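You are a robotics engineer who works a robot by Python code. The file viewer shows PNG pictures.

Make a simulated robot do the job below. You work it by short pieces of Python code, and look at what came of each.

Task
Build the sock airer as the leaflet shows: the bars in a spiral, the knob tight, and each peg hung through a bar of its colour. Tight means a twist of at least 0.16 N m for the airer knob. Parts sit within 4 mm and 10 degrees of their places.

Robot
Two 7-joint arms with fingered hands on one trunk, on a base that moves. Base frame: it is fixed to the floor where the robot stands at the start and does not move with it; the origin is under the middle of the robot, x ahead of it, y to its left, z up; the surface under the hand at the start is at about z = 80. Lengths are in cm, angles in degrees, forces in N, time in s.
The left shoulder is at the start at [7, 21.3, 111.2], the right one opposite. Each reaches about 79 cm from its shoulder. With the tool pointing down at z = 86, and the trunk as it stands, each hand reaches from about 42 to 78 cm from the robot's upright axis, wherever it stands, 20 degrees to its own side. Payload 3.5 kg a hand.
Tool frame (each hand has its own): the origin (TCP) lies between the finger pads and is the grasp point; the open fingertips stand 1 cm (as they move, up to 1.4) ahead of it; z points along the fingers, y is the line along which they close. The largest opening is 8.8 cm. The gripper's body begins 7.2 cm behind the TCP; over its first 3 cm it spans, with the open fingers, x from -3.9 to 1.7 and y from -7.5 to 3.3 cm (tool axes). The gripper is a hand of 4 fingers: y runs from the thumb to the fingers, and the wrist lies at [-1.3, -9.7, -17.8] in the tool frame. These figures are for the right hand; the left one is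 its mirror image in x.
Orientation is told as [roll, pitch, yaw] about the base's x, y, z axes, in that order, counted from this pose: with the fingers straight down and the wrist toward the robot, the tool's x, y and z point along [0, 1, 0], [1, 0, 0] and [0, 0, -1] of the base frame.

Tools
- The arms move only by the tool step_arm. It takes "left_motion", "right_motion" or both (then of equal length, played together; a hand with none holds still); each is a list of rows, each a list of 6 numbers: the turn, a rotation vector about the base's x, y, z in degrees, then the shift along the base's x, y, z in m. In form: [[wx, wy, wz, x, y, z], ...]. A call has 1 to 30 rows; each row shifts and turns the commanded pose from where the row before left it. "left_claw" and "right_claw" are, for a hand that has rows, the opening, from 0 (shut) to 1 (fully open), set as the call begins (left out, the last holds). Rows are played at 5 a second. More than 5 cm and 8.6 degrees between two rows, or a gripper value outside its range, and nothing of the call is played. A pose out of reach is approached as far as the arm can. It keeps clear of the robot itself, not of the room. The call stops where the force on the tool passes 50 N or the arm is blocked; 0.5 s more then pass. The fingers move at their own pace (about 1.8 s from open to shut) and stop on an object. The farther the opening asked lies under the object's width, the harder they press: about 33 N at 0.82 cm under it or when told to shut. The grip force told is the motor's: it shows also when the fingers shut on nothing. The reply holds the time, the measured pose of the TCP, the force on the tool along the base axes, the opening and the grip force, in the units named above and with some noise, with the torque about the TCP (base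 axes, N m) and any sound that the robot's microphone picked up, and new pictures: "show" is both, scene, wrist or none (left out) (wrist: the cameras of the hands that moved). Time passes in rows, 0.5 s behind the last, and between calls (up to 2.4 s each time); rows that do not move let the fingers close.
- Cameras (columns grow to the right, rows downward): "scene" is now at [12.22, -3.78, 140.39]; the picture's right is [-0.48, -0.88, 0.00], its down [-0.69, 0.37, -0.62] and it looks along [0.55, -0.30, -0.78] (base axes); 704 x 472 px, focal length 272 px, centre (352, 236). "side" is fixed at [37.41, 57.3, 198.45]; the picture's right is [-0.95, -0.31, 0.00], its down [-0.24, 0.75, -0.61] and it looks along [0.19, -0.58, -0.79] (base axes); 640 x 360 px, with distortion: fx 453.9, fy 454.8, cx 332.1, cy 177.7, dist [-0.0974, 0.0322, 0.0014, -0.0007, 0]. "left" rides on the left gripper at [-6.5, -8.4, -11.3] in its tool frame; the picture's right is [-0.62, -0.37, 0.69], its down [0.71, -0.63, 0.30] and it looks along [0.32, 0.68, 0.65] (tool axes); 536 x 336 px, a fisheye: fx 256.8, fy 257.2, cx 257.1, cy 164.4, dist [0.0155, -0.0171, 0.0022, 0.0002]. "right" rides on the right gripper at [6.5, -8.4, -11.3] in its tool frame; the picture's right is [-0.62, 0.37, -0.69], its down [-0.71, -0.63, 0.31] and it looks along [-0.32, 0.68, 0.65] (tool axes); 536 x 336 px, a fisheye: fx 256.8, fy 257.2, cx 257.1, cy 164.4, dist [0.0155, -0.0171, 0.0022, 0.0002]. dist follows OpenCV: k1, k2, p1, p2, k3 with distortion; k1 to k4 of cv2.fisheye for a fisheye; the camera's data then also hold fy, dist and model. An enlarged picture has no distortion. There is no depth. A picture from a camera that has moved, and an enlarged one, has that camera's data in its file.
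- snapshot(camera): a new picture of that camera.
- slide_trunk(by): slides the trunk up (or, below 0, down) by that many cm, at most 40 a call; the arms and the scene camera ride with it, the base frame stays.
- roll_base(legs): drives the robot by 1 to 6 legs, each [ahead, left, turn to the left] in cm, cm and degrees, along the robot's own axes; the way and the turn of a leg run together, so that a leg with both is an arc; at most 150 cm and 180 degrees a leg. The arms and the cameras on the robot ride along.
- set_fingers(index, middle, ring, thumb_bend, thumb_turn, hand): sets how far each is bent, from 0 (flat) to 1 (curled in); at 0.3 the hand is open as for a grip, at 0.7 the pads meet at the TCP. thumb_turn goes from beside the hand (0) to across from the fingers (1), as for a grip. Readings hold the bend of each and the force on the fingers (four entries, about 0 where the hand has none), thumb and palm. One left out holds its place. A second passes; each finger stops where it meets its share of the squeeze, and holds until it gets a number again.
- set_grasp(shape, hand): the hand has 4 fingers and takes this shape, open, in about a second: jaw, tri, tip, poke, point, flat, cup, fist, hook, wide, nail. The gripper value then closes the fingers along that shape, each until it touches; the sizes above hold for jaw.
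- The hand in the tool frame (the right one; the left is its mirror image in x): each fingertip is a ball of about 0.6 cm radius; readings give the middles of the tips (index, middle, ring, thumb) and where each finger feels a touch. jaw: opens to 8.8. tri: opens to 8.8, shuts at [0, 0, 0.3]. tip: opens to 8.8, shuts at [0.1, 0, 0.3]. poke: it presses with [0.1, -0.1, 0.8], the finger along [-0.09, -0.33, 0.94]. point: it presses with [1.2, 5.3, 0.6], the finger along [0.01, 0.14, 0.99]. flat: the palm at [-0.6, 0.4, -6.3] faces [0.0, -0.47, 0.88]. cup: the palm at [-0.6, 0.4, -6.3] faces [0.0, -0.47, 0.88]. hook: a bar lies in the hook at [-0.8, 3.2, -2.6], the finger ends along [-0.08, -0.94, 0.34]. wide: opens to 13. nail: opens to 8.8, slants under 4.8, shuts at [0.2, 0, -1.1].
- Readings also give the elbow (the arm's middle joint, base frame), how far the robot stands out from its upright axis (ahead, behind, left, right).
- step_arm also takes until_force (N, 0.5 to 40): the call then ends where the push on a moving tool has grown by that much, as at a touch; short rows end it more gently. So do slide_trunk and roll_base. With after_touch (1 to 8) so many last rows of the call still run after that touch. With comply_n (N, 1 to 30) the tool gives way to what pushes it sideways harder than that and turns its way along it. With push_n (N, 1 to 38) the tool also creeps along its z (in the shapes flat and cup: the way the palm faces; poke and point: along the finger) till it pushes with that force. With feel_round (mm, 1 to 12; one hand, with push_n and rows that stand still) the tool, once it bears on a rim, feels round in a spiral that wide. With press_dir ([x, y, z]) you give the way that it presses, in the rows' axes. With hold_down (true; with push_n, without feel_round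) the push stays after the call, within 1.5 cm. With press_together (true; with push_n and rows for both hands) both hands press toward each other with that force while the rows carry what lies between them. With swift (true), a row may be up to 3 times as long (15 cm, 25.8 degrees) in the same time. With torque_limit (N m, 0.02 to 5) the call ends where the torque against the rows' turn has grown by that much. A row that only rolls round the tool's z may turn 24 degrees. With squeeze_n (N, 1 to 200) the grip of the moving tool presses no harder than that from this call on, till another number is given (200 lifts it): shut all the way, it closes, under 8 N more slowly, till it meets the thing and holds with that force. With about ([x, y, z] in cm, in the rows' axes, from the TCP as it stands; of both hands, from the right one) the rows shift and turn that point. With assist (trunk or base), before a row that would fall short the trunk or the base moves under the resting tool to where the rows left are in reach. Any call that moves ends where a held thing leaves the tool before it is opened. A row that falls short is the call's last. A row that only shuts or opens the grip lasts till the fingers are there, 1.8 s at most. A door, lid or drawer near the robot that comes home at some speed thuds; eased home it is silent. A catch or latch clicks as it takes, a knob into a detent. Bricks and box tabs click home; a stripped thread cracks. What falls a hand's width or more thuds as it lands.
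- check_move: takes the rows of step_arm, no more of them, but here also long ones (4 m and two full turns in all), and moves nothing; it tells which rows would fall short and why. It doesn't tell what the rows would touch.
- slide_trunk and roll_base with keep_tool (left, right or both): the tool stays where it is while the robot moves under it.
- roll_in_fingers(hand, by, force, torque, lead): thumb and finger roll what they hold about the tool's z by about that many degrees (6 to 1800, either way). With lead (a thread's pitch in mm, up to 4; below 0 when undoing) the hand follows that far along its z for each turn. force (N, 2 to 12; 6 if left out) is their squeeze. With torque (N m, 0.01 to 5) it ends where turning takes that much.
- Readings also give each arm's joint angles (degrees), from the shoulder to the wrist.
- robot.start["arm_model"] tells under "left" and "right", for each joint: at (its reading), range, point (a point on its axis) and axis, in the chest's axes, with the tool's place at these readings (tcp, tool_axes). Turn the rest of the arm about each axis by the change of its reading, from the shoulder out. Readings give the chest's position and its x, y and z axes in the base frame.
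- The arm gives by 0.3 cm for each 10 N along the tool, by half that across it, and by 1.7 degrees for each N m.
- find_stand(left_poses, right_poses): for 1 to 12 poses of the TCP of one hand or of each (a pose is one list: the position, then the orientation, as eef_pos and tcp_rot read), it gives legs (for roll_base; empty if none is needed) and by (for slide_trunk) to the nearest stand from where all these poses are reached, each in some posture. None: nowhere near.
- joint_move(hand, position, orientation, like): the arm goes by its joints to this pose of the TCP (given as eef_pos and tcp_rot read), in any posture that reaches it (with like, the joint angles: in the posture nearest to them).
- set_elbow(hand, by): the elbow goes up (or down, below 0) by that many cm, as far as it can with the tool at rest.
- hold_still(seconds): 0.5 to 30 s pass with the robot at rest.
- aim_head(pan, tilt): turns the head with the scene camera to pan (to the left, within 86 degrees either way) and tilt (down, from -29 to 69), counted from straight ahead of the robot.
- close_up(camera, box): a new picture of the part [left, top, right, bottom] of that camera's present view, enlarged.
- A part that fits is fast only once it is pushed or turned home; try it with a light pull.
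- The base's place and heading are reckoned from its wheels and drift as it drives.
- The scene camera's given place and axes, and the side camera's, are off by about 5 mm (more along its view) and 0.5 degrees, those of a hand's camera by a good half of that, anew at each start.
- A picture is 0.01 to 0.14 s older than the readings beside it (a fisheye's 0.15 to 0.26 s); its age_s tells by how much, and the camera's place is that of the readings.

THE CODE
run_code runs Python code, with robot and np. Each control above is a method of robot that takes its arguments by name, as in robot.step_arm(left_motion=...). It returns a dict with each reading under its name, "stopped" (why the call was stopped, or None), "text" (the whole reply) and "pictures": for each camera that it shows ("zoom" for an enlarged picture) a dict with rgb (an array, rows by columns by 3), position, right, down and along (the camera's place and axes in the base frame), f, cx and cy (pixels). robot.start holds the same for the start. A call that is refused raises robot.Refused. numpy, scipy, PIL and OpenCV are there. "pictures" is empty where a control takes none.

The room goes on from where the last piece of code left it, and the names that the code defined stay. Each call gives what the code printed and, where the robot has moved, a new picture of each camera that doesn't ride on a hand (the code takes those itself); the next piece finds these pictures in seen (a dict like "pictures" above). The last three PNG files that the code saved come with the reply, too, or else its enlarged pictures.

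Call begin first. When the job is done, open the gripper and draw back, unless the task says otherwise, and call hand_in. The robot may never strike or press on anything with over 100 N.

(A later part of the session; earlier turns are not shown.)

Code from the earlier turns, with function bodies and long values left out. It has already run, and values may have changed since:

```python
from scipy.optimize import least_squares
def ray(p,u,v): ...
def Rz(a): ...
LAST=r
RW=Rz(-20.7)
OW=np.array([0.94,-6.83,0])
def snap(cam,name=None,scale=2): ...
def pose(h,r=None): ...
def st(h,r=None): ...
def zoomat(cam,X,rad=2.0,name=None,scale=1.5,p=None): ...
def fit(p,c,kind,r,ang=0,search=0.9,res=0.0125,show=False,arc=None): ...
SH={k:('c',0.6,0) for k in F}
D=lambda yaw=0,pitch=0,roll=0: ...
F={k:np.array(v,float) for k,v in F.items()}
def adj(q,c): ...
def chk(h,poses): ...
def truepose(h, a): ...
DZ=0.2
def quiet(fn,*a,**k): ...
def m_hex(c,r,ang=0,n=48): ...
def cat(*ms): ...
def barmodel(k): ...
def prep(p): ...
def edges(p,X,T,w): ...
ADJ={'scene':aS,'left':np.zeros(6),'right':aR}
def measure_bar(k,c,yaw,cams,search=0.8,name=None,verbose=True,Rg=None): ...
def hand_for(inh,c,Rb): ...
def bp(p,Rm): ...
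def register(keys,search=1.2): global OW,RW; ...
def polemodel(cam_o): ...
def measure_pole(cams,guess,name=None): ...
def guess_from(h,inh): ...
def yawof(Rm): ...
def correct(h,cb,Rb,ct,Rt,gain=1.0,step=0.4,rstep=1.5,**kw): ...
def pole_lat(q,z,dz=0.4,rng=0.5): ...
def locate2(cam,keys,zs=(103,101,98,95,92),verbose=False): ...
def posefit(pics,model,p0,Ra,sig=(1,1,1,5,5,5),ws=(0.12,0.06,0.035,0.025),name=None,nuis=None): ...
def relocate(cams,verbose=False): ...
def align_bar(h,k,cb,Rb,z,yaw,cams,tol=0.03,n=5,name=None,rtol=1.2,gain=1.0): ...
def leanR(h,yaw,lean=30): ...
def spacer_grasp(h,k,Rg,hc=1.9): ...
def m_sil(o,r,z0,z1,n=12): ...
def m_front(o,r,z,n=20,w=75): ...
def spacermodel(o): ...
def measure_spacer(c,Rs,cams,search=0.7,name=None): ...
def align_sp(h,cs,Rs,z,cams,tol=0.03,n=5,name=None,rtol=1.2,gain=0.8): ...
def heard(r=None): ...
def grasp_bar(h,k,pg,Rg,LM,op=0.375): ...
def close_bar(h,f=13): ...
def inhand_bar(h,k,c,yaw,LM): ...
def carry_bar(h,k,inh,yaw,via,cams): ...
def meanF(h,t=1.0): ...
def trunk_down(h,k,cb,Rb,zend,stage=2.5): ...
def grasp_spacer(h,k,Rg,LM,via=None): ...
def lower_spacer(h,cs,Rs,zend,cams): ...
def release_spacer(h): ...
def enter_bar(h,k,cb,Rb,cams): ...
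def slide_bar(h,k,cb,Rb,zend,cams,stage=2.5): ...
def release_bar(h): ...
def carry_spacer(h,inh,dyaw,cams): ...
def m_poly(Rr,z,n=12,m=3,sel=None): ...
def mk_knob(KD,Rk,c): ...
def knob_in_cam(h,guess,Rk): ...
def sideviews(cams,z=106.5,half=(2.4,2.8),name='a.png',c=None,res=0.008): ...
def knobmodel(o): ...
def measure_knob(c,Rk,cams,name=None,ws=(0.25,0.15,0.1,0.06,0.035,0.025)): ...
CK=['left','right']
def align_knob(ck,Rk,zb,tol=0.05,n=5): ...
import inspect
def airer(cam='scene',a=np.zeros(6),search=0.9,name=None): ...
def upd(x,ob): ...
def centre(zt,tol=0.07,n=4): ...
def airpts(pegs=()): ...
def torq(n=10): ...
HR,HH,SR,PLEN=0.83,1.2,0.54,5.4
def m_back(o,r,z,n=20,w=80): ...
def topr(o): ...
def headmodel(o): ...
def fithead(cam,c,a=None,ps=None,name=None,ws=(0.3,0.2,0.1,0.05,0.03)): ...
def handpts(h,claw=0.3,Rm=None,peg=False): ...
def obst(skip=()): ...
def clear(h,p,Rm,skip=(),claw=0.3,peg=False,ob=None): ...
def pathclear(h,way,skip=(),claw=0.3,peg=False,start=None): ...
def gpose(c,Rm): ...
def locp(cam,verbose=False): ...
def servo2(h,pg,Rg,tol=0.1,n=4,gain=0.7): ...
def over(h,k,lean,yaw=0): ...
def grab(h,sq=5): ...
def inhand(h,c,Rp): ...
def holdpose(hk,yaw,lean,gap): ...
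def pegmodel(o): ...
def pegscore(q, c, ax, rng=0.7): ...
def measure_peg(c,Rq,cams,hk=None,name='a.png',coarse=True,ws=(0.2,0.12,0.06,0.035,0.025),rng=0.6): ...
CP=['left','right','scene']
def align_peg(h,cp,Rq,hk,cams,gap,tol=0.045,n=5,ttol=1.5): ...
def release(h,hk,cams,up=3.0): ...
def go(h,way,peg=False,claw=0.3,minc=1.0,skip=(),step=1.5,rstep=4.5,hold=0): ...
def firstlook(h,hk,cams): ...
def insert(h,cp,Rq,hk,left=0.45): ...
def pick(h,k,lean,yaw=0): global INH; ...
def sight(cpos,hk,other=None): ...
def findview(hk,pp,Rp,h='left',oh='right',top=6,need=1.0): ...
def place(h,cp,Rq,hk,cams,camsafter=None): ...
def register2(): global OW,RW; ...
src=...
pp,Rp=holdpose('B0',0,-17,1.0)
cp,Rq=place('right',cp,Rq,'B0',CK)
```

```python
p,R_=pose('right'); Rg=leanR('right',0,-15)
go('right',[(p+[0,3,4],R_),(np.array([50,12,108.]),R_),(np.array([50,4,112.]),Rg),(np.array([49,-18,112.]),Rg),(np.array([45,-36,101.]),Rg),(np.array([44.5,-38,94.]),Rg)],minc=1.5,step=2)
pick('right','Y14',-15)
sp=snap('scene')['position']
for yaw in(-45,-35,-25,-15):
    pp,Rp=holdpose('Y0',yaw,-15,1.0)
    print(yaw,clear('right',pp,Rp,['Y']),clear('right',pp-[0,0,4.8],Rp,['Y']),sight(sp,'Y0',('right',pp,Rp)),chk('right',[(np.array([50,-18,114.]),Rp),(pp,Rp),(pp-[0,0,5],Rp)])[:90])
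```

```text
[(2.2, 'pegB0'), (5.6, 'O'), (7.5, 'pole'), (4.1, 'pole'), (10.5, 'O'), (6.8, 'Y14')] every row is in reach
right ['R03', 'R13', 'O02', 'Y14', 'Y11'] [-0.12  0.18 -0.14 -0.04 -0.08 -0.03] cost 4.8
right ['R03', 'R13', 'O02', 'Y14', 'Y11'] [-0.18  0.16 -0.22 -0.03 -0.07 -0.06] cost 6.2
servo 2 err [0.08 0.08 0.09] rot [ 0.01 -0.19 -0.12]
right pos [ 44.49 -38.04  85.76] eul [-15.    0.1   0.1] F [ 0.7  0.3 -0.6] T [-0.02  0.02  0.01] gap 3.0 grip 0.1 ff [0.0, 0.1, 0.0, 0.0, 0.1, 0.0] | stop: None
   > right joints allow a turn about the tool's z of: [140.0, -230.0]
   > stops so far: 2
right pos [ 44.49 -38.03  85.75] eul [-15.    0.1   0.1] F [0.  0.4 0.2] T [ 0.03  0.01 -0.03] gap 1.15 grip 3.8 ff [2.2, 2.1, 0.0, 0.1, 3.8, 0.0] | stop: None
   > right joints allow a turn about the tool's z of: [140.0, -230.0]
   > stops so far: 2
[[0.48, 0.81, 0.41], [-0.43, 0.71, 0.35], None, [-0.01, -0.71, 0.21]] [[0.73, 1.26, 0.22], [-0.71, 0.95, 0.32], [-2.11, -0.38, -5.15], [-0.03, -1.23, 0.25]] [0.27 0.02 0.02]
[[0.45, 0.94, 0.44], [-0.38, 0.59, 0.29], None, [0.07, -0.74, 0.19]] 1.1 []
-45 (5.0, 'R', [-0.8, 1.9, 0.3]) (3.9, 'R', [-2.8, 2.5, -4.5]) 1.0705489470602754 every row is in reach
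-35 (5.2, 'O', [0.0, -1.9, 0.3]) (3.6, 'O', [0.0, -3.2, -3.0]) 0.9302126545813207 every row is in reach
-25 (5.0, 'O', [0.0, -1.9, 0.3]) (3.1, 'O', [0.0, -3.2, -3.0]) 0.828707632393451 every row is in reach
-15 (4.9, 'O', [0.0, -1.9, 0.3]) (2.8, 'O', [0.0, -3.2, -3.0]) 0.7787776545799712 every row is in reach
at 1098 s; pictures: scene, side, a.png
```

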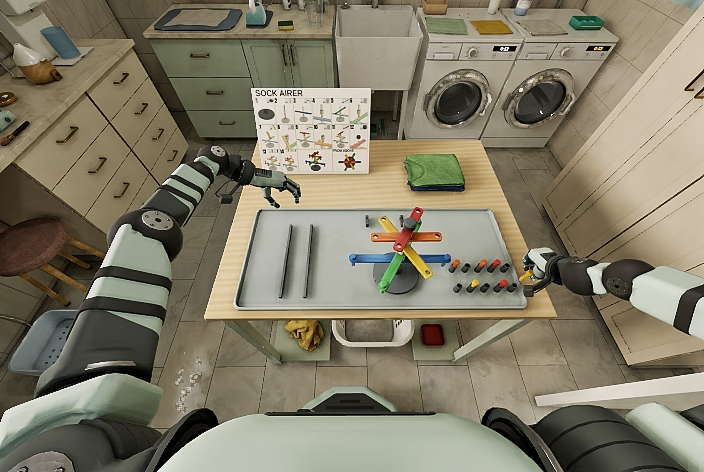

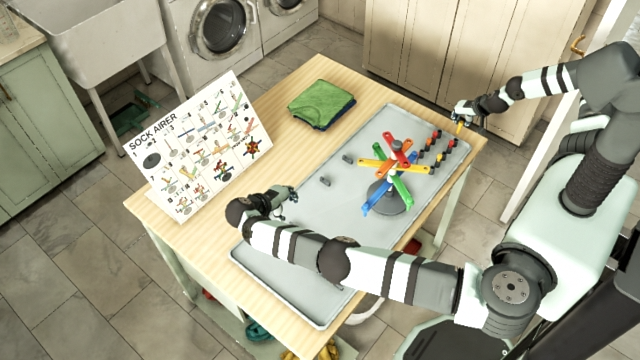

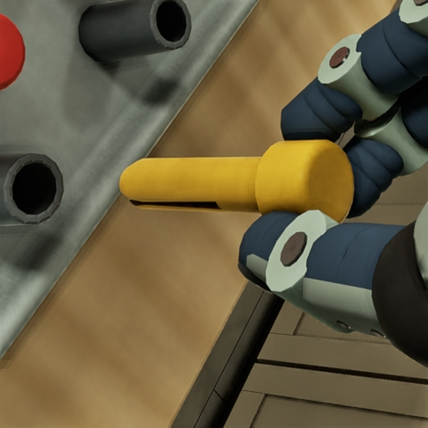

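```python
pp,Rp=holdpose('Y0',-12,-15,1.0)
V=findview('Y0',pp,Rp,ys=range(14,34,4),zs=range(98,112,4),xs=range(50,80,4),top=3,sep=9)
go('left',[V[0]],claw=0.5,hold=2)
R0_=pose('right')[1]
go('right',[(np.array([46,-35,103.]),R0_),(np.array([54,-18,115.]),Rp),(np.array([59,-1,115.]),Rp),(pp+[1,1,3],Rp),(pp,Rp)],peg=True,claw=0.15,minc=0.8,step=2,hold=3)
st('right'); print(LAST['right_joint angles'],(np.array(LAST['right_elbow'])-OW)@RW)
cp,Rq=firstlook('right','Y0',CK)
```

```text
0.52 [ 70.  18. 106.] -60.0 [ 59.8  25.1 115.3] 2.4
0.5 [ 70.  14. 110.] -60.0 [ 59.8  21.1 119.3] 1.9
0.46 [ 70.  18. 110.] -60.0 [ 59.8  25.1 119.3] 2.2
[(19.3, 'Y')] every row is in reach
[(3.1, 'R13'), (10.3, 'O'), (5.4, 'R'), (4.0, 'Y'), (1.0, 'Y')] every row is in reach
right pos [ 58.01   0.37 103.24] eul [-15.3   0.  -11.8] F [0.4 0.7 0.3] T [-0.02  0.02 -0.01] gap 1.19 grip 5.0 ff [3.2, 1.2, 0.0, 0.0, 4.0, 0.1] | stop: None
   > right joints allow a turn about the tool's z of: [30.0, -130.0]
   > stops so far: 2
[116.8, -4.1, 45.3, 81.6, 64.6, 3.4, -0.3] [ 33.94  -7.61 138.14]
left ['Y0', 'hG0'] [-0.03 -0.05  0.    0.01 -0.05 -0.06] cost 0.6
right ['Y0', 'R0', 'hG0', 'hB0'] [ 0.05  0.02 -0.02  0.13 -0.05 -0.41] cost 5.5
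peg tip [-0.21 -0.31  1.23] tilt [-7.9  2.7] l52/68 r54/68
at 1109 s; pictures: scene, side, a.png, b.png
```

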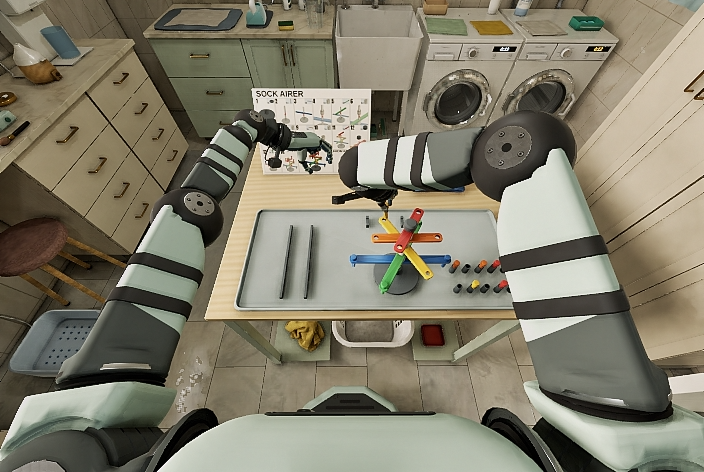

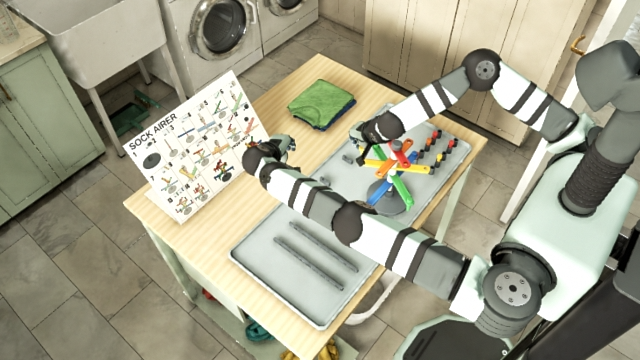

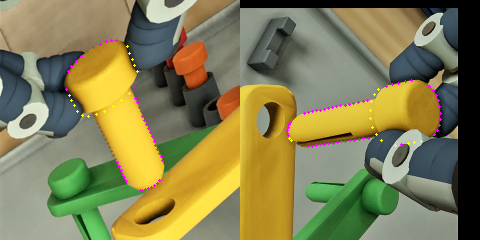

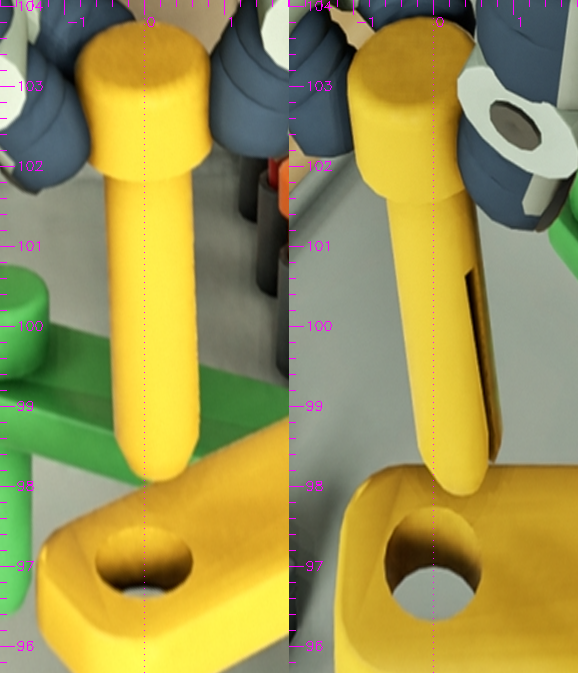

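```python
tp,tR=truepose('right',ADJ['right']); ih=((cp-tp)@tR,tR.T@Rq)
for dy in(0,-10,-20):
    Rm=Rz(dy)@Rq.T@tR
    print(dy,[clear('right',F['Y0']+[0,0,z]-Rm@ih[0]-[0,0,DZ],Rm,['Y']) for z in(6,3.5,1.7)],chk('right',[(F['Y0']+[0,0,1.7]-Rm@ih[0],Rm)])[:60])
locp('scene',True); cp,Rq=measure_peg(cp,Rq,CP,'Y0',coarse=False)
```

```text
0 [(4.0, 'pole', [-2.9, -6.5, -8.2]), (2.2, 'pole', [-2.9, -6.5, -8.2]), (1.6, 'pole', [-2.9, -6.5, -8.2])] every row is in reach
-10 [(4.6, 'O', [0.0, -1.9, 0.3]), (3.2, 'pole', [-2.9, -6.5, -8.2]), (2.7, 'O', [0.1, -3.5, -3.8])] every row is in reach
-20 [(4.4, 'R', [-2.8, 2.5, -4.5]), (3.4, 'R', [-2.8, 2.5, -4.5]), (3.0, 'O', [0.0, -3.2, -3.0])] every row is in reach
scene ['O0', 'O2', 'Y0', 'Y2', 'R0', 'R2', 'O00', 'R03', 'R13', 'O02', 'hG2'] [ 0.21 -0.04  0.   -0.07 -0.16 -0.05] cost 12.5
peg tip [-0.2  -0.41  1.15] tilt [-7.8  2.7] l51/68 r55/68 s30/68
at 1109 s; pictures: scene, side, a.png
```

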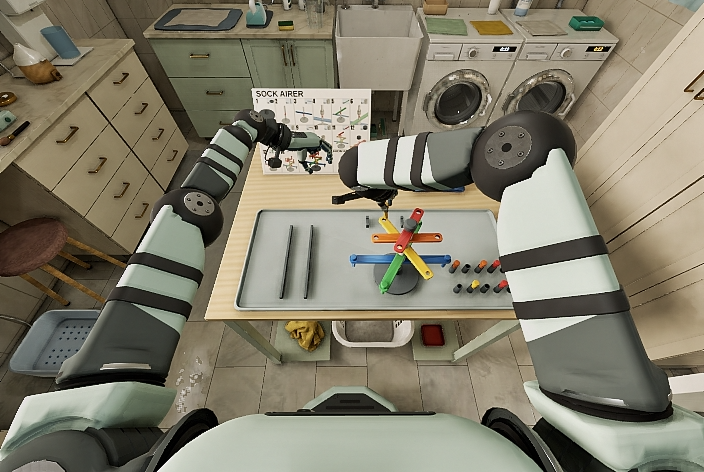

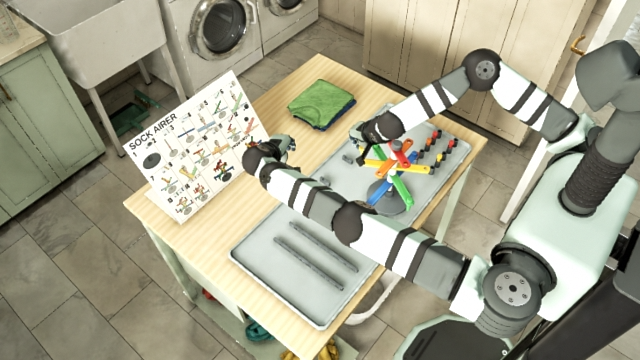

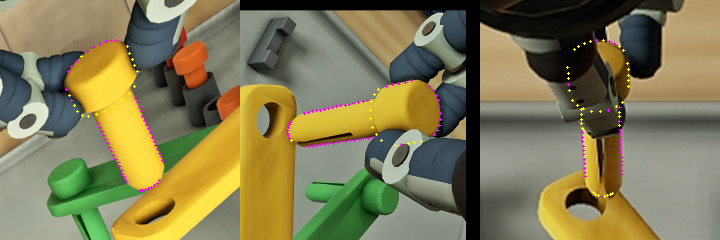

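```python
g,Rg_=correct('right',cp-Rq[:,2]*PLEN,Rq,F['Y0']+[0,0,1.0],Rz(-12),step=0.4,rstep=1.5,hold=3)
for cam in CP: locp(cam,True)
cp,Rq=measure_peg(g+[0,0,PLEN],np.eye(3),CP,'Y0',rng=0.5)
cp,Rq=place('right',cp,Rq,'Y0',CP,CK)
```

```text
left ['Y0', 'hG0'] [-0.03 -0.06  0.    0.01 -0.05 -0.06] cost 0.7
right ['Y0', 'R0', 'O02', 'hB0'] [ 0.23  0.17  0.05  0.14 -0.31 -0.27] cost 9.6
scene ['O0', 'O2', 'Y0', 'Y2', 'R0', 'R2', 'O00', 'R03', 'R13', 'O02'] [ 0.2  -0.03 -0.03 -0.06 -0.14 -0.09] cost 8.2
peg tip [-0.03 -0.05  1.23] tilt [-0.1 -0.4] l49/68 r55/68 s31/68
peg tip [-0.2   0.12  0.4 ] tilt [1.8 2.3] l39/68 r53/68 s28/68
peg tip [ 0.24 -0.15  0.58] tilt [-1.8 -2.2] l45/68 r56/68 s24/68
peg tip [-0.08  0.05  0.38] tilt [0.4 0.4] l39/68 r55/68 s27/68
peg tip [-0.    0.02  0.43] tilt [0.1 0.1] l41/68 r53/68 s31/68
aligned [ 0.   -0.02  0.07] [-0.12 -0.12  0.  ]
[(2.7, 'O', [0.1, -3.5, -3.8])]
right pos [57.96  0.1  98.6 ] eul [ -6.9  -0.9 -24.2] F [-0.5  0.5 -0.8] T [0.   0.   0.01] gap 1.11 grip 5.5 ff [3.6, 1.8, 0.0, 0.0, 4.0, 0.1] | stop: None
   > right joints allow a turn about the tool's z of: [30.0, -140.0]
   > stops so far: 2
went [-0.02 -0.08 -4.02] of 4.083342997557094 [0.37 0.18 0.13] []
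right pos [ 58.03   0.13 101.59] eul [ -6.9  -0.9 -24.2] F [ 0.   0.8 -0.4] T [-0.01  0.01  0.03] gap 2.6 grip 0.1 ff [0.1, 0.0, 0.0, 0.0, 0.1, 0.0] | stop: None
   > right joints allow a turn about the tool's z of: [30.0, -150.0]
   > stops so far: 2
[]
head vs seated [ 0.04 -0.19 -0.35] l30/48 r35/48
at 1127 s; pictures: scene, side, c.png, a.png, b.png
```

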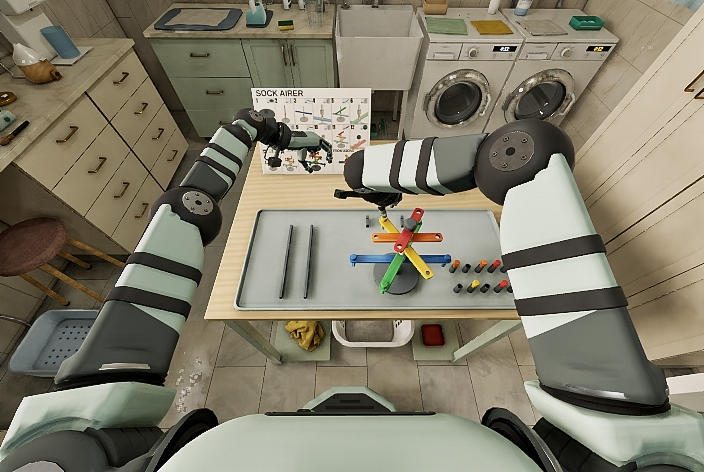

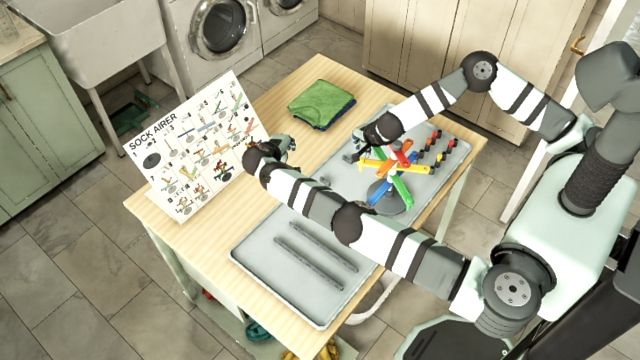

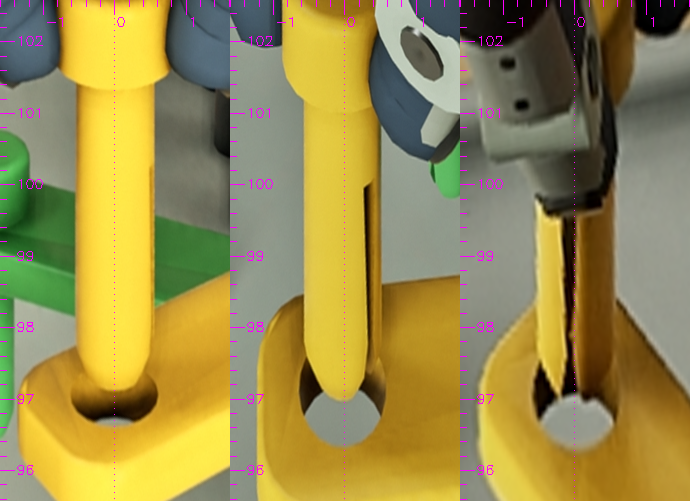

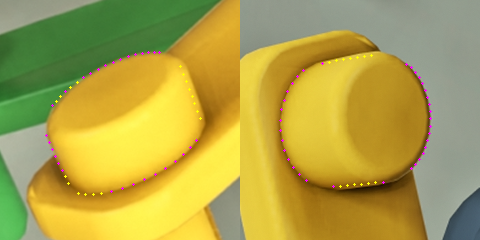

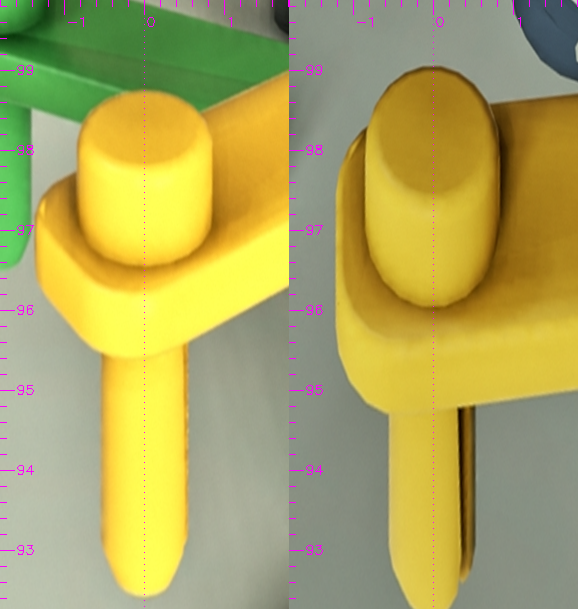

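```python
p,R_=pose('right'); Rg=leanR('right',0,-10)
go('right',[(p+[1,1,4],R_),(np.array([59,0,112.]),R_),(np.array([54,-18,112.]),Rg),(np.array([51,-30,101.]),Rg),(np.array([51,-30,94.]),Rg)],minc=1.5,step=2)
pick('right','O02',-10)
sp=snap('scene')['position']
for yaw in(-30,-15,0,15):
    pp,Rp=holdpose('O0',yaw,-10,1.0)
    print(yaw,clear('right',pp,Rp,['O']),clear('right',pp-[0,0,4.8],Rp,['O']),round(sight(sp,'O0',('right',pp,Rp)),1),chk('right',[(np.array([50,-18,114.]),Rp),(pp,Rp),(pp-[0,0,5],Rp)])[:90])
```

```text
[(2.3, 'pegY0'), (6.2, 'pegY0'), (5.6, 'pole'), (10.2, 'R'), (6.9, 'O02')] every row is in reach
right ['O00', 'O02', 'Y11'] [-0.18  0.14 -0.05 -0.03 -0.05 -0.05] cost 3.6
right ['O00', 'O02', 'Y11'] [-0.03  0.11  0.   -0.04 -0.01 -0.03] cost 1.2
servo 4 err [-0.12  0.02  0.13] rot [-0.08 -0.34  0.1 ]
right pos [ 51.12 -30.01  85.66] eul [-9.9  0.3 -0.1] F [ 0.5 -0.1  0.4] T [-0.02 -0.01  0.02] gap 2.85 grip 0.1 ff [0.0, 0.1, 0.1, 0.1, 0.0, 0.0] | stop: None
   > right joints allow a turn about the tool's z of: [110.0, -110.0]
   > stops so far: 2
right pos [ 51.11 -29.99  85.66] eul [-9.9  0.3 -0.1] F [-1.1 -0.2 -0.5] T [-0.01  0.02  0.02] gap 1.23 grip 4.5 ff [2.9, 1.8, 0.1, 0.0, 4.0, 0.1] | stop: None
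   > right joints allow a turn about the tool's z of: [110.0, -110.0]
   > stops so far: 2
[[0.61, 0.82, 0.34], [-0.45, 0.68, 0.3], None, [-0.08, -0.71, 0.25]] [[0.72, 1.14, 0.31], [-0.92, 1.03, 0.23], [-2.13, -0.6, -5.22], [0.01, -1.08, 0.28]] [ 0.18 -0.03  0.11]
[[0.48, 0.75, 0.2], [-0.41, 0.55, 0.26], None, [0.0, -0.79, 0.23]] 1.13 []
-30 (3.8, 'pole', [-0.8, 1.9, 0.3]) (2.3, 'pole', [-2.8, 2.5, -4.5]) 0.6 every row is in reach
-15 (4.2, 'pole', [-0.8, 1.9, 0.3]) (2.9, 'pole', [-2.8, 2.5, -4.5]) 0.5 every row is in reach
0 (4.2, 'R', [0.0, -1.9, 0.3]) (3.0, 'R', [0.0, -3.2, -3.0]) 0.4 every row is in reach
15 (3.9, 'R', [0.0, -1.9, 0.3]) (2.2, 'R', [0.0, -3.2, -3.0]) 0.6 every row is in reach
at 1150 s; pictures: scene, side, a.png
```

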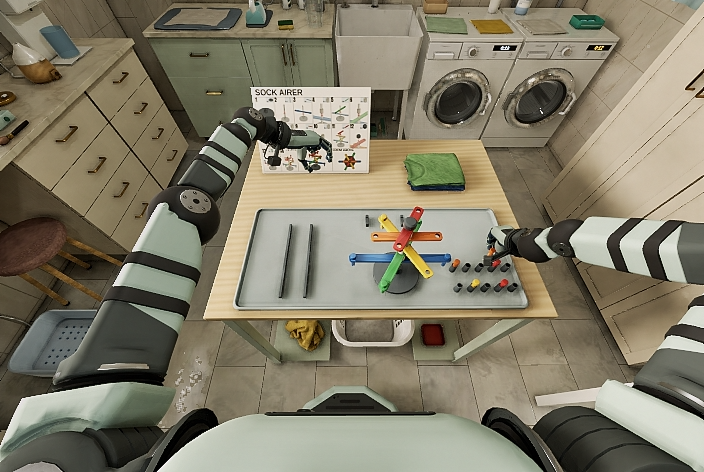

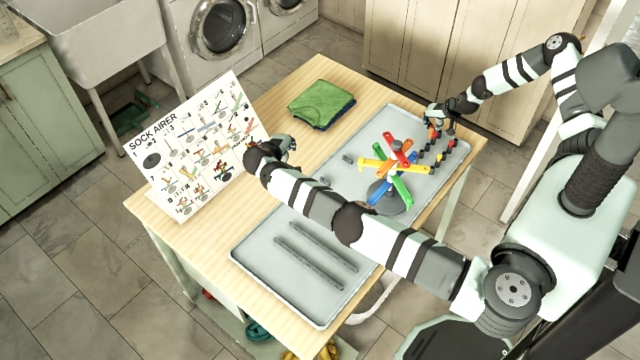

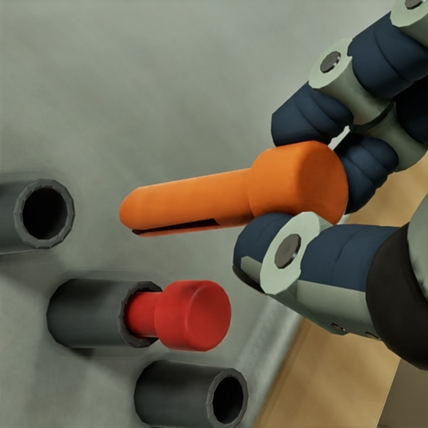

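```python
pp,Rp=holdpose('O0',-3,-10,1.0)
V=findview('O0',pp,Rp,ys=range(14,34,4),zs=range(98,116,4),xs=range(50,76,4),top=3,sep=9)
go('left',[V[0]],claw=0.5,hold=2)
R0_=pose('right')[1]
go('right',[(np.array([51,-29,104.]),R0_),(np.array([51,-16,115.]),Rp),(np.array([50,4,115.]),Rp),(pp+[0,0.8,3],Rp),(pp,Rp)],peg=True,claw=0.15,minc=0.8,step=2,hold=3)
st('right'); print(LAST['right_joint angles'],(np.array(LAST['right_elbow'])-OW)@RW)
cp,Rq=firstlook('right','O0',CK)
```

```text
0.92 [ 62.  14. 106.] -60.0 [ 51.8  21.1 115.3] 2.2
0.92 [ 62.  14. 106.] -75.0 [ 54.   23.4 115.3] 2.3
0.87 [ 66.  14. 110.] -75.0 [ 58.   23.4 119.3] 1.8
[(13.0, 'Y')] every row is in reach
[(2.8, 'R03'), (8.6, 'O'), (3.2, 'pole'), (3.9, 'O'), (1.0, 'O')] every row is in reach
right pos [ 49.89   2.96 106.93] eul [-10.1  -0.2  -2.6] F [-0.1 -0.6  0. ] T [-0.02  0.   -0.01] gap 1.14 grip 4.9 ff [3.6, 2.3, 0.0, 0.1, 4.5, 0.1] | stop: None
   > right joints allow a turn about the tool's z of: [50.0, -210.0]
   > stops so far: 2
[132.8, 0.2, 48.2, 110.1, 57.9, 5.6, 11.9] [ 29.84  -9.58 144.8 ]
left ['O0', 'R0', 'hG0', 'hY0'] [ 0.07 -0.18 -0.   -0.04  0.03 -0.03] cost 8.9
right ['O0', 'O2', 'R2', 'hG2', 'hB0', 'hY0'] [ 0.08  0.01 -0.13  0.31  0.03 -0.25] cost 9.1
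peg tip [-0.07 -0.44  1.17] tilt [-2.8  1.8] l41/68 r50/68
at 1160 s; pictures: scene, side, a.png, b.png
```

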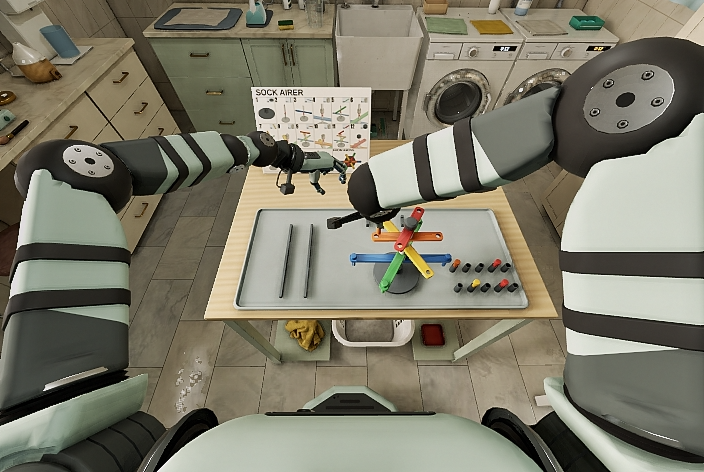

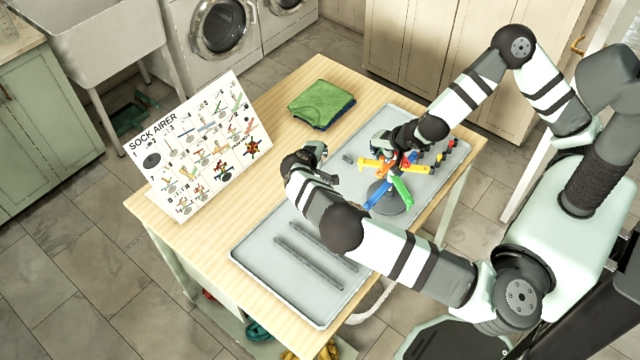

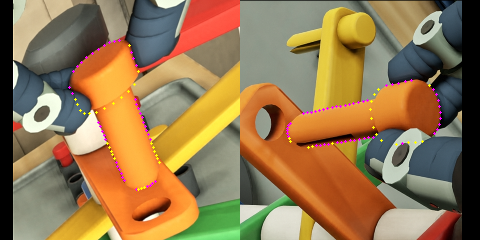

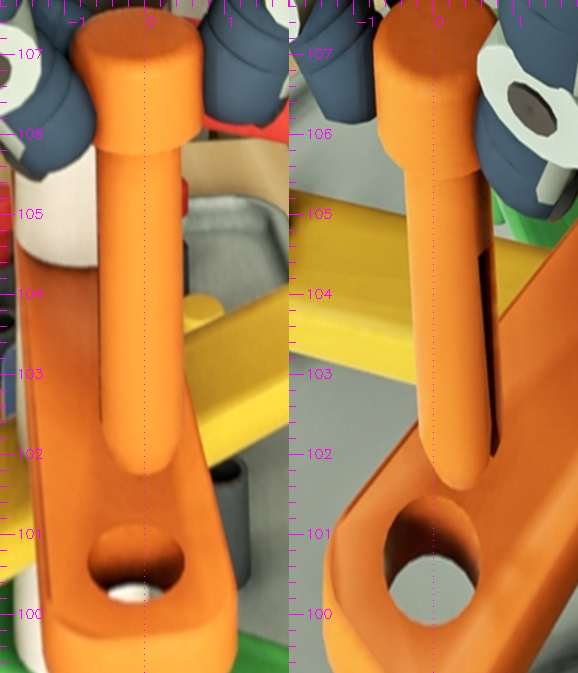

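```python
def anchor(hk,cams,n=2):
    for it in range(n):
        rays=[]
        for cam in cams:
            q=adj(zoomat(cam,F[hk],rad=1.5),ADJ[cam]); o=fit(q,F[hk],*SH[hk],search=0.5)
            if o is not None and o['q']>0.55 and abs(o['r']-0.6)<0.05: rays.append(ray(q,*o['uv'])); print(cam,(o['X']-F[hk])[:2],round(o['q'],2),end='; ')
        if len(rays)<2: print('too few'); return
        def rs(X): return np.r_[np.concatenate([np.cross(X-o,d)/0.02 for o,d in rays]),(X[2]-F[hk][2])/0.05]
        X=least_squares(rs,F[hk]).x; print('->',X-F[hk]); F[hk]=X
        for cam in cams: locp(cam)
anchor('O0',CK)
cp,Rq=measure_peg(cp,Rq,CK,'O0',rng=0.3)
cp,Rq=place('right',cp,Rq,'O0',CK)
```

```text
left [0.11 0.01] 0.93; right [ 0.04 -0.01] 0.94; -> [ 0.09 -0.05 -0.05]
left [ 0.02 -0.  ] 0.93; right [0. 0.] 0.94; -> [ 0.01 -0.   -0.01]
peg tip [-0.16 -0.38  1.24] tilt [-2.8  1.7] l45/68 r52/68
peg tip [0.02 0.04 0.6 ] tilt [-0.2 -0. ] l41/68 r49/68
aligned [-0.02 -0.04 -0.1 ] [ 0.16  0.01 -0.  ]
[(3.0, 'R', [0.0, -3.2, -3.0])]
right pos [ 49.93   3.16 101.94] eul [-7.3 -1.5 -2.7] F [ 0.6 -0.3 -0.5] T [ 0.02  0.01 -0.02] gap 1.15 grip 5.0 ff [3.7, 2.4, 0.0, 0.1, 4.8, 0.0] | stop: None
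   > right joints allow a turn about the tool's z of: [50.0, -210.0]
   > stops so far: 2
went [-0.01 -0.03 -4.4 ] of 4.2469373823352585 [ 0.4  -0.31 -0.18] []
right pos [ 50.02   3.05 105.03] eul [-7.3 -1.6 -2.8] F [ 0.4 -0.  -0.3] T [ 0.02  0.01 -0.03] gap 2.73 grip 0.0 ff [0.0, 0.0, 0.0, 0.1, 0.0, 0.0] | stop: None
   > right joints allow a turn about the tool's z of: [50.0, -210.0]
   > stops so far: 2
[]
head vs seated [ 0.04 -0.05 -0.26] l31/48 r35/48
at 1172 s; pictures: scene, side, c.png, a.png, b.png
```

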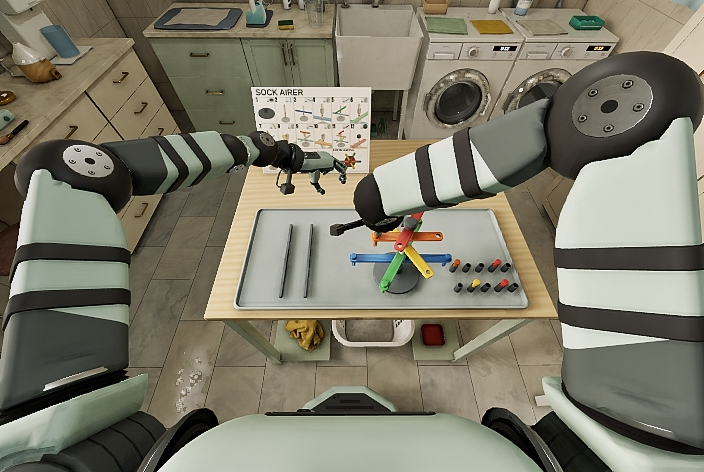

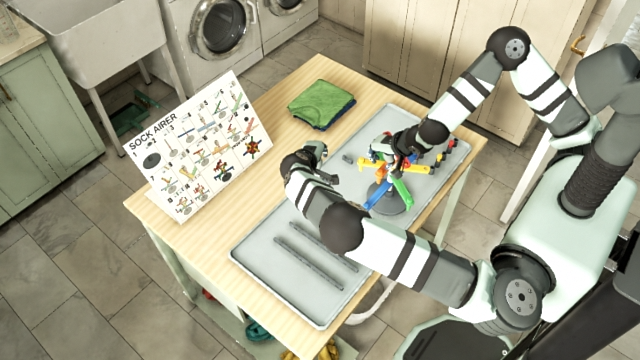

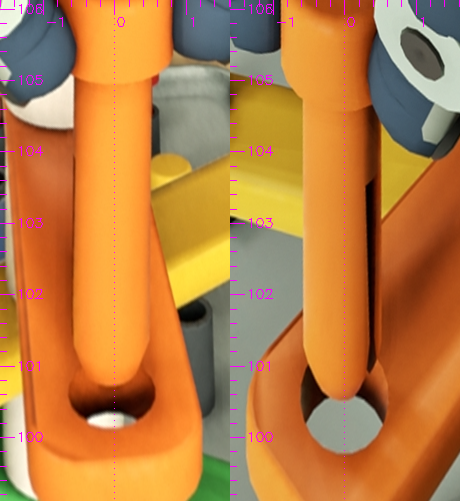

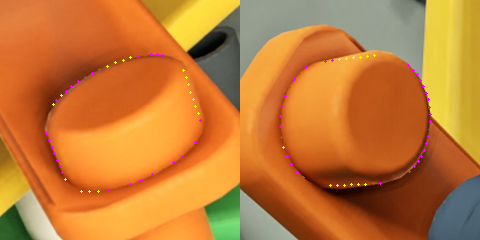

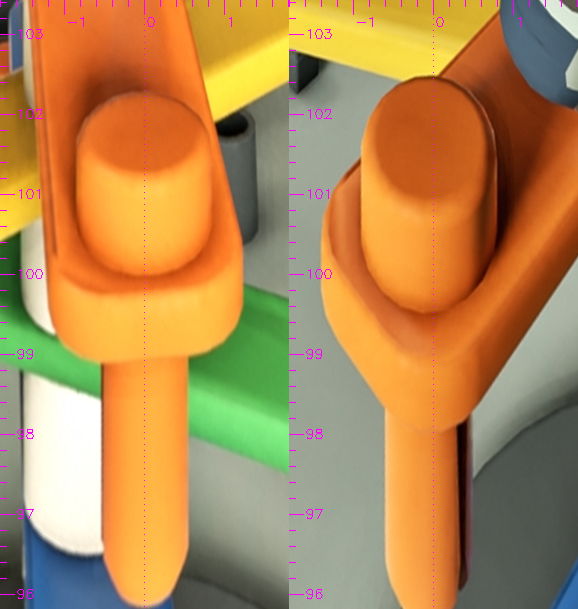

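```python
HR=0.81
p,R_=pose('right'); Rg=leanR('right',0,5)
go('right',[(p+[0,1,4],R_),(np.array([50,3,112.]),R_),(np.array([50,-16,112.]),Rg),(np.array([46,-26,101.]),Rg),(np.array([44.5,-26,94.]),Rg)],minc=1.5,step=2)
pick('right','Y11',5)
sp=snap('scene')['position']
for yaw in(-45,-30,-15,0,15,30,45,60):
    pp,Rp=holdpose('Y2',yaw,5,1.0)
    print(yaw,clear('right',pp,Rp,['Y']),clear('right',pp-[0,0,4.8],Rp,['Y']),round(sight(sp,'Y2',('right',pp,Rp)),1),chk('right',[(np.array([43,-18,105.]),Rp),(pp,Rp),(pp-[0,0,5],Rp)])[:120])
```

```text
[(2.1, 'pegO0'), (6.0, 'pole'), (4.2, 'pole'), (8.1, 'O'), (6.9, 'Y11')] every row is in reach
right ['O00', 'Y11'] [ 0.01  0.11 -0.   -0.06 -0.01 -0.03] cost 1.2
right ['O00', 'R13', 'Y11', 'hB2'] [ 0.04  0.11 -0.18 -0.08  0.    0.02] cost 9.2
servo 1 err [0.01 0.05 0.09] rot [ 0.24 -0.18  0.17]
right pos [ 44.57 -26.07  85.74] eul [ 4.8  0.1 -0.2] F [-0.4 -0.8 -0.9] T [-0.01  0.02  0.03] gap 2.87 grip 0.1 ff [0.0, 0.1, 0.1, 0.0, 0.1, 0.1] | stop: None
   > right joints allow a turn about the tool's z of: [260.0, -210.0]
   > stops so far: 2
right pos [ 44.59 -26.06  85.74] eul [ 4.8  0.1 -0.1] F [-0.3 -0.8 -0.7] T [ 0.    0.02 -0.02] gap 0.93 grip 4.5 ff [3.4, 2.2, 0.0, 0.0, 4.9, 0.0] | stop: None
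   > right joints allow a turn about the tool's z of: [260.0, -210.0]
   > stops so far: 2
[[0.43, 0.76, 0.38], [-0.45, 0.67, 0.41], None, [0.07, -0.82, 0.27]] [[0.78, 1.08, 0.46], [-0.68, 0.99, 0.27], [-2.05, -0.39, -5.3], [0.0, -1.22, 0.26]] [ 0.17  0.06 -0.15]
[[0.53, 0.72, 0.34], [-0.47, 0.75, 0.45], None, [0.06, -0.73, 0.35]] 0.92 []
-45 (4.9, 'O', [0.8, 1.9, 0.3]) (3.4, 'O', [0.9, 3.2, -3.0]) -1.4 every row is in reach
-30 (4.8, 'O', [0.8, 1.9, 0.3]) (3.0, 'O', [0.9, 3.2, -3.0]) 0.0 every row is in reach
-15 (4.4, 'pole', [0.9, 3.2, -3.0]) (2.8, 'O', [0.9, 3.2, -3.0]) 0.4 every row is in reach
0 (3.9, 'pole', [0.9, 3.2, -3.0]) (2.9, 'O', [-0.8, 3.2, -3.0]) -2.2 every row is in reach
15 (3.6, 'pole', [0.9, 3.2, -3.0]) (2.7, 'O', [-0.8, 3.2, -3.0]) 0.2 every row is in reach
30 (3.4, 'R', [0.9, 3.2, -3.0]) (2.7, 'O', [-0.8, 3.2, -3.0]) 1.2 every row is in reach
45 (3.3, 'R', [0.9, 3.2, -3.0]) (2.7, 'O', [-2.8, 2.5, -4.5]) 1.4 every row is in reach
60 (3.2, 'R', [-0.8, 3.2, -3.0]) (2.7, 'O', [-2.8, 2.5, -4.5]) 1.2 every row is in reach
at 1192 s; pictures: scene, side, a.png
```

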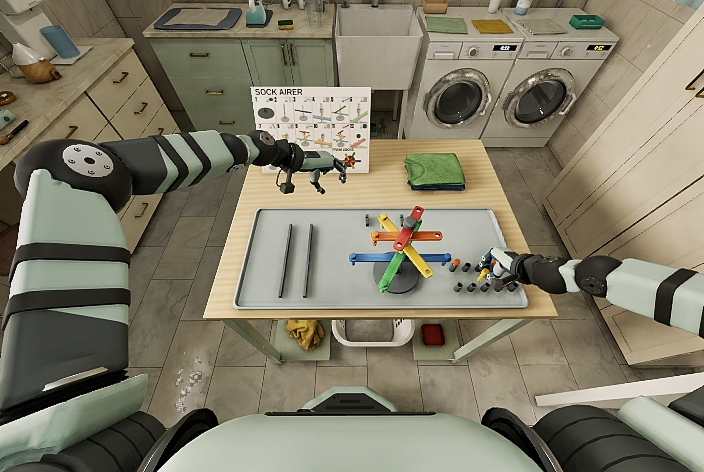

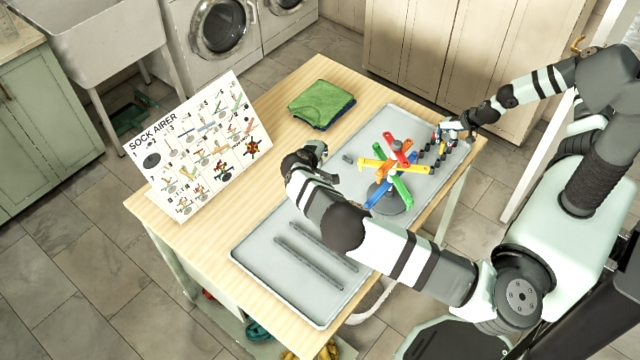

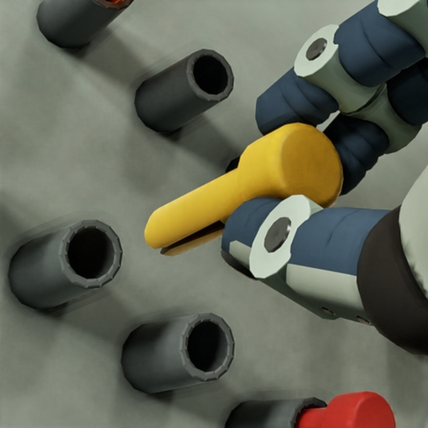

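```python
pp,Rp=holdpose('Y2',38,5,1.0)
V=findview('Y2',pp,Rp,ys=range(6,22,4),zs=range(102,116,4),xs=range(42,60,4),top=3,sep=9)
go('left',[(np.array([58,17,110.]),V[0][1]),V[0]],claw=0.5,hold=2,minc=3)
R0_=pose('right')[1]
go('right',[(np.array([44,-25,101.]),R0_),(np.array([41,-15,105.]),Rp),(pp+[-0.5,-0.5,1.5],Rp),(pp,Rp)],peg=True,claw=0.15,minc=0.8,step=2,hold=3)
st('right'); print(LAST['right_joint angles'],(np.array(LAST['right_elbow'])-OW)@RW)
cp,Rq=firstlook('right','Y2',CP)
```

```text
0.97 [ 50.  10. 106.] -40.0 [ 38.   13.2 115.3] 1.9
0.93 [ 42.  10. 102.] -40.0 [ 30.   13.2 111.3] 2.7
0.92 [ 46.  10. 106.] -40.0 [ 34.   13.2 115.3] 2.1
[(13.0, 'Y'), (5.5, 'pegO0')] every row is in reach
[(6.2, 'O00'), (4.7, 'Y'), (2.5, 'Y'), (1.0, 'Y')] every row is in reach
right pos [ 41.81  -9.39 103.23] eul [ 5.1 -0.2 38.1] F [-0.1 -0.1 -1.3] T [ 0.01 -0.02  0.02] gap 0.91 grip 5.2 ff [3.5, 2.3, 0.1, 0.0, 4.9, 0.1] | stop: None
   > right joints allow a turn about the tool's z of: [250.0, -160.0]
   > stops so far: 2
[138.7, 56.9, 27.1, 130.5, 24.2, 4.6, -64.4] [ 20.16 -35.68 137.63]
left ['O2', 'Y2', 'R0', 'R2', 'R03', 'hG0', 'hG2', 'hB0', 'hY0', 'hO0'] [ 0.13 -0.13 -0.16 -0.17  0.06 -0.06] cost 20.2
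right ['R2', 'O00', 'hG2', 'hB2', 'hB0', 'hO0'] [ 0.09 -0.04 -0.06  0.13  0.03 -0.  ] cost 15.1
scene ['Y2', 'R0', 'R2', 'R03', 'R13', 'hB0', 'hO0'] [ 0.25 -0.02  0.01 -0.04 -0.16 -0.04] cost 13.7
peg tip [-0.23 -0.11  1.22] tilt [-1.5 -0. ] l49/68 r49/68 s30/68
at 1200 s; pictures: scene, side, a.png, b.png
```

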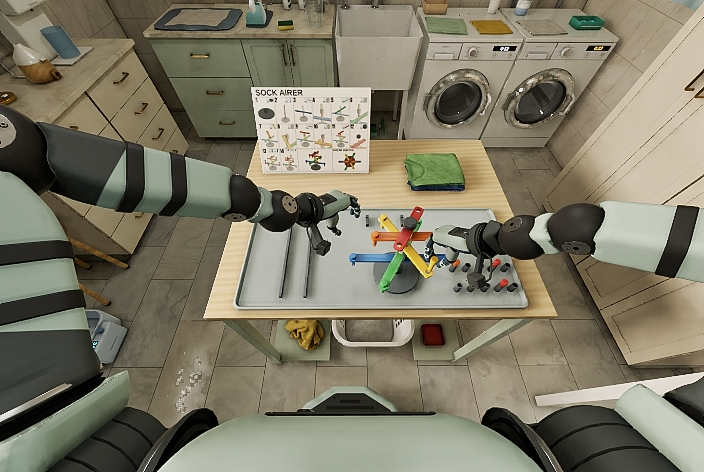

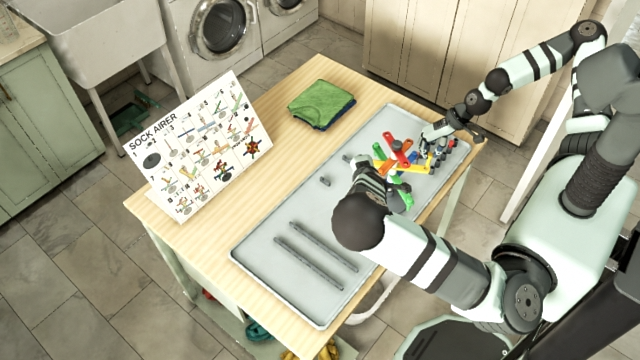

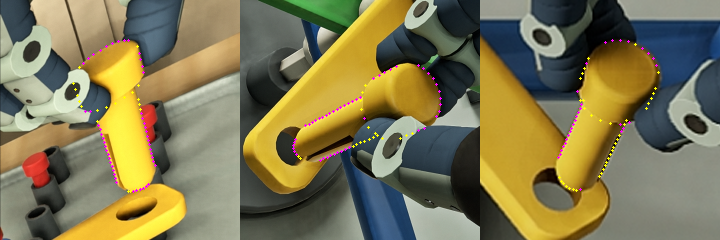

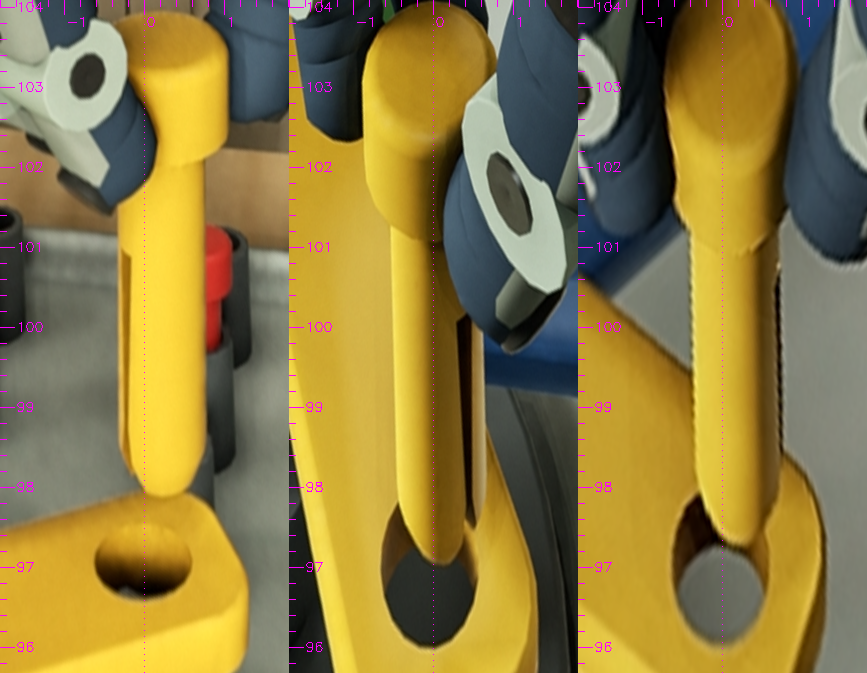

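```python
cp,Rq=place('right',cp,Rq,'Y2',CP)
```

```text
peg tip [ 0.02 -0.03  0.38] tilt [0.7 0.4] l45/68 r35/68 s38/68
aligned [-0.02  0.03  0.12] [-0.72 -0.42  0.  ]
[(2.2, 'O', [-2.8, 2.5, -4.5])]
right pos [42.13 -9.21 98.59] eul [ 6.7 -1.2 38.1] F [ 0.4 -0.4 -0.5] T [-0.03 -0.   -0.02] gap 0.91 grip 5.2 ff [3.4, 2.4, 0.0, 0.1, 5.0, 0.0] | stop: None
   > right joints allow a turn about the tool's z of: [260.0, -160.0]
   > stops so far: 2
went [ 0.07  0.21 -3.89] of 4.0324202398267746 [ 0.11 -0.06 -0.18] []
right pos [ 42.11  -9.33 101.59] eul [ 6.6 -1.2 38.1] F [ 0.3  0.6 -0.3] T [ 0.01  0.01 -0.01] gap 2.59 grip 0.1 ff [0.0, 0.0, 0.0, 0.0, 0.1, 0.1] | stop: None
   > right joints allow a turn about the tool's z of: [260.0, -160.0]
   > stops so far: 2
[]
head vs seated [ 0.02  0.05 -0.12] l26/48 r29/48 s24/48
at 1211 s; pictures: scene, side, c.png, a.png, b.png
```

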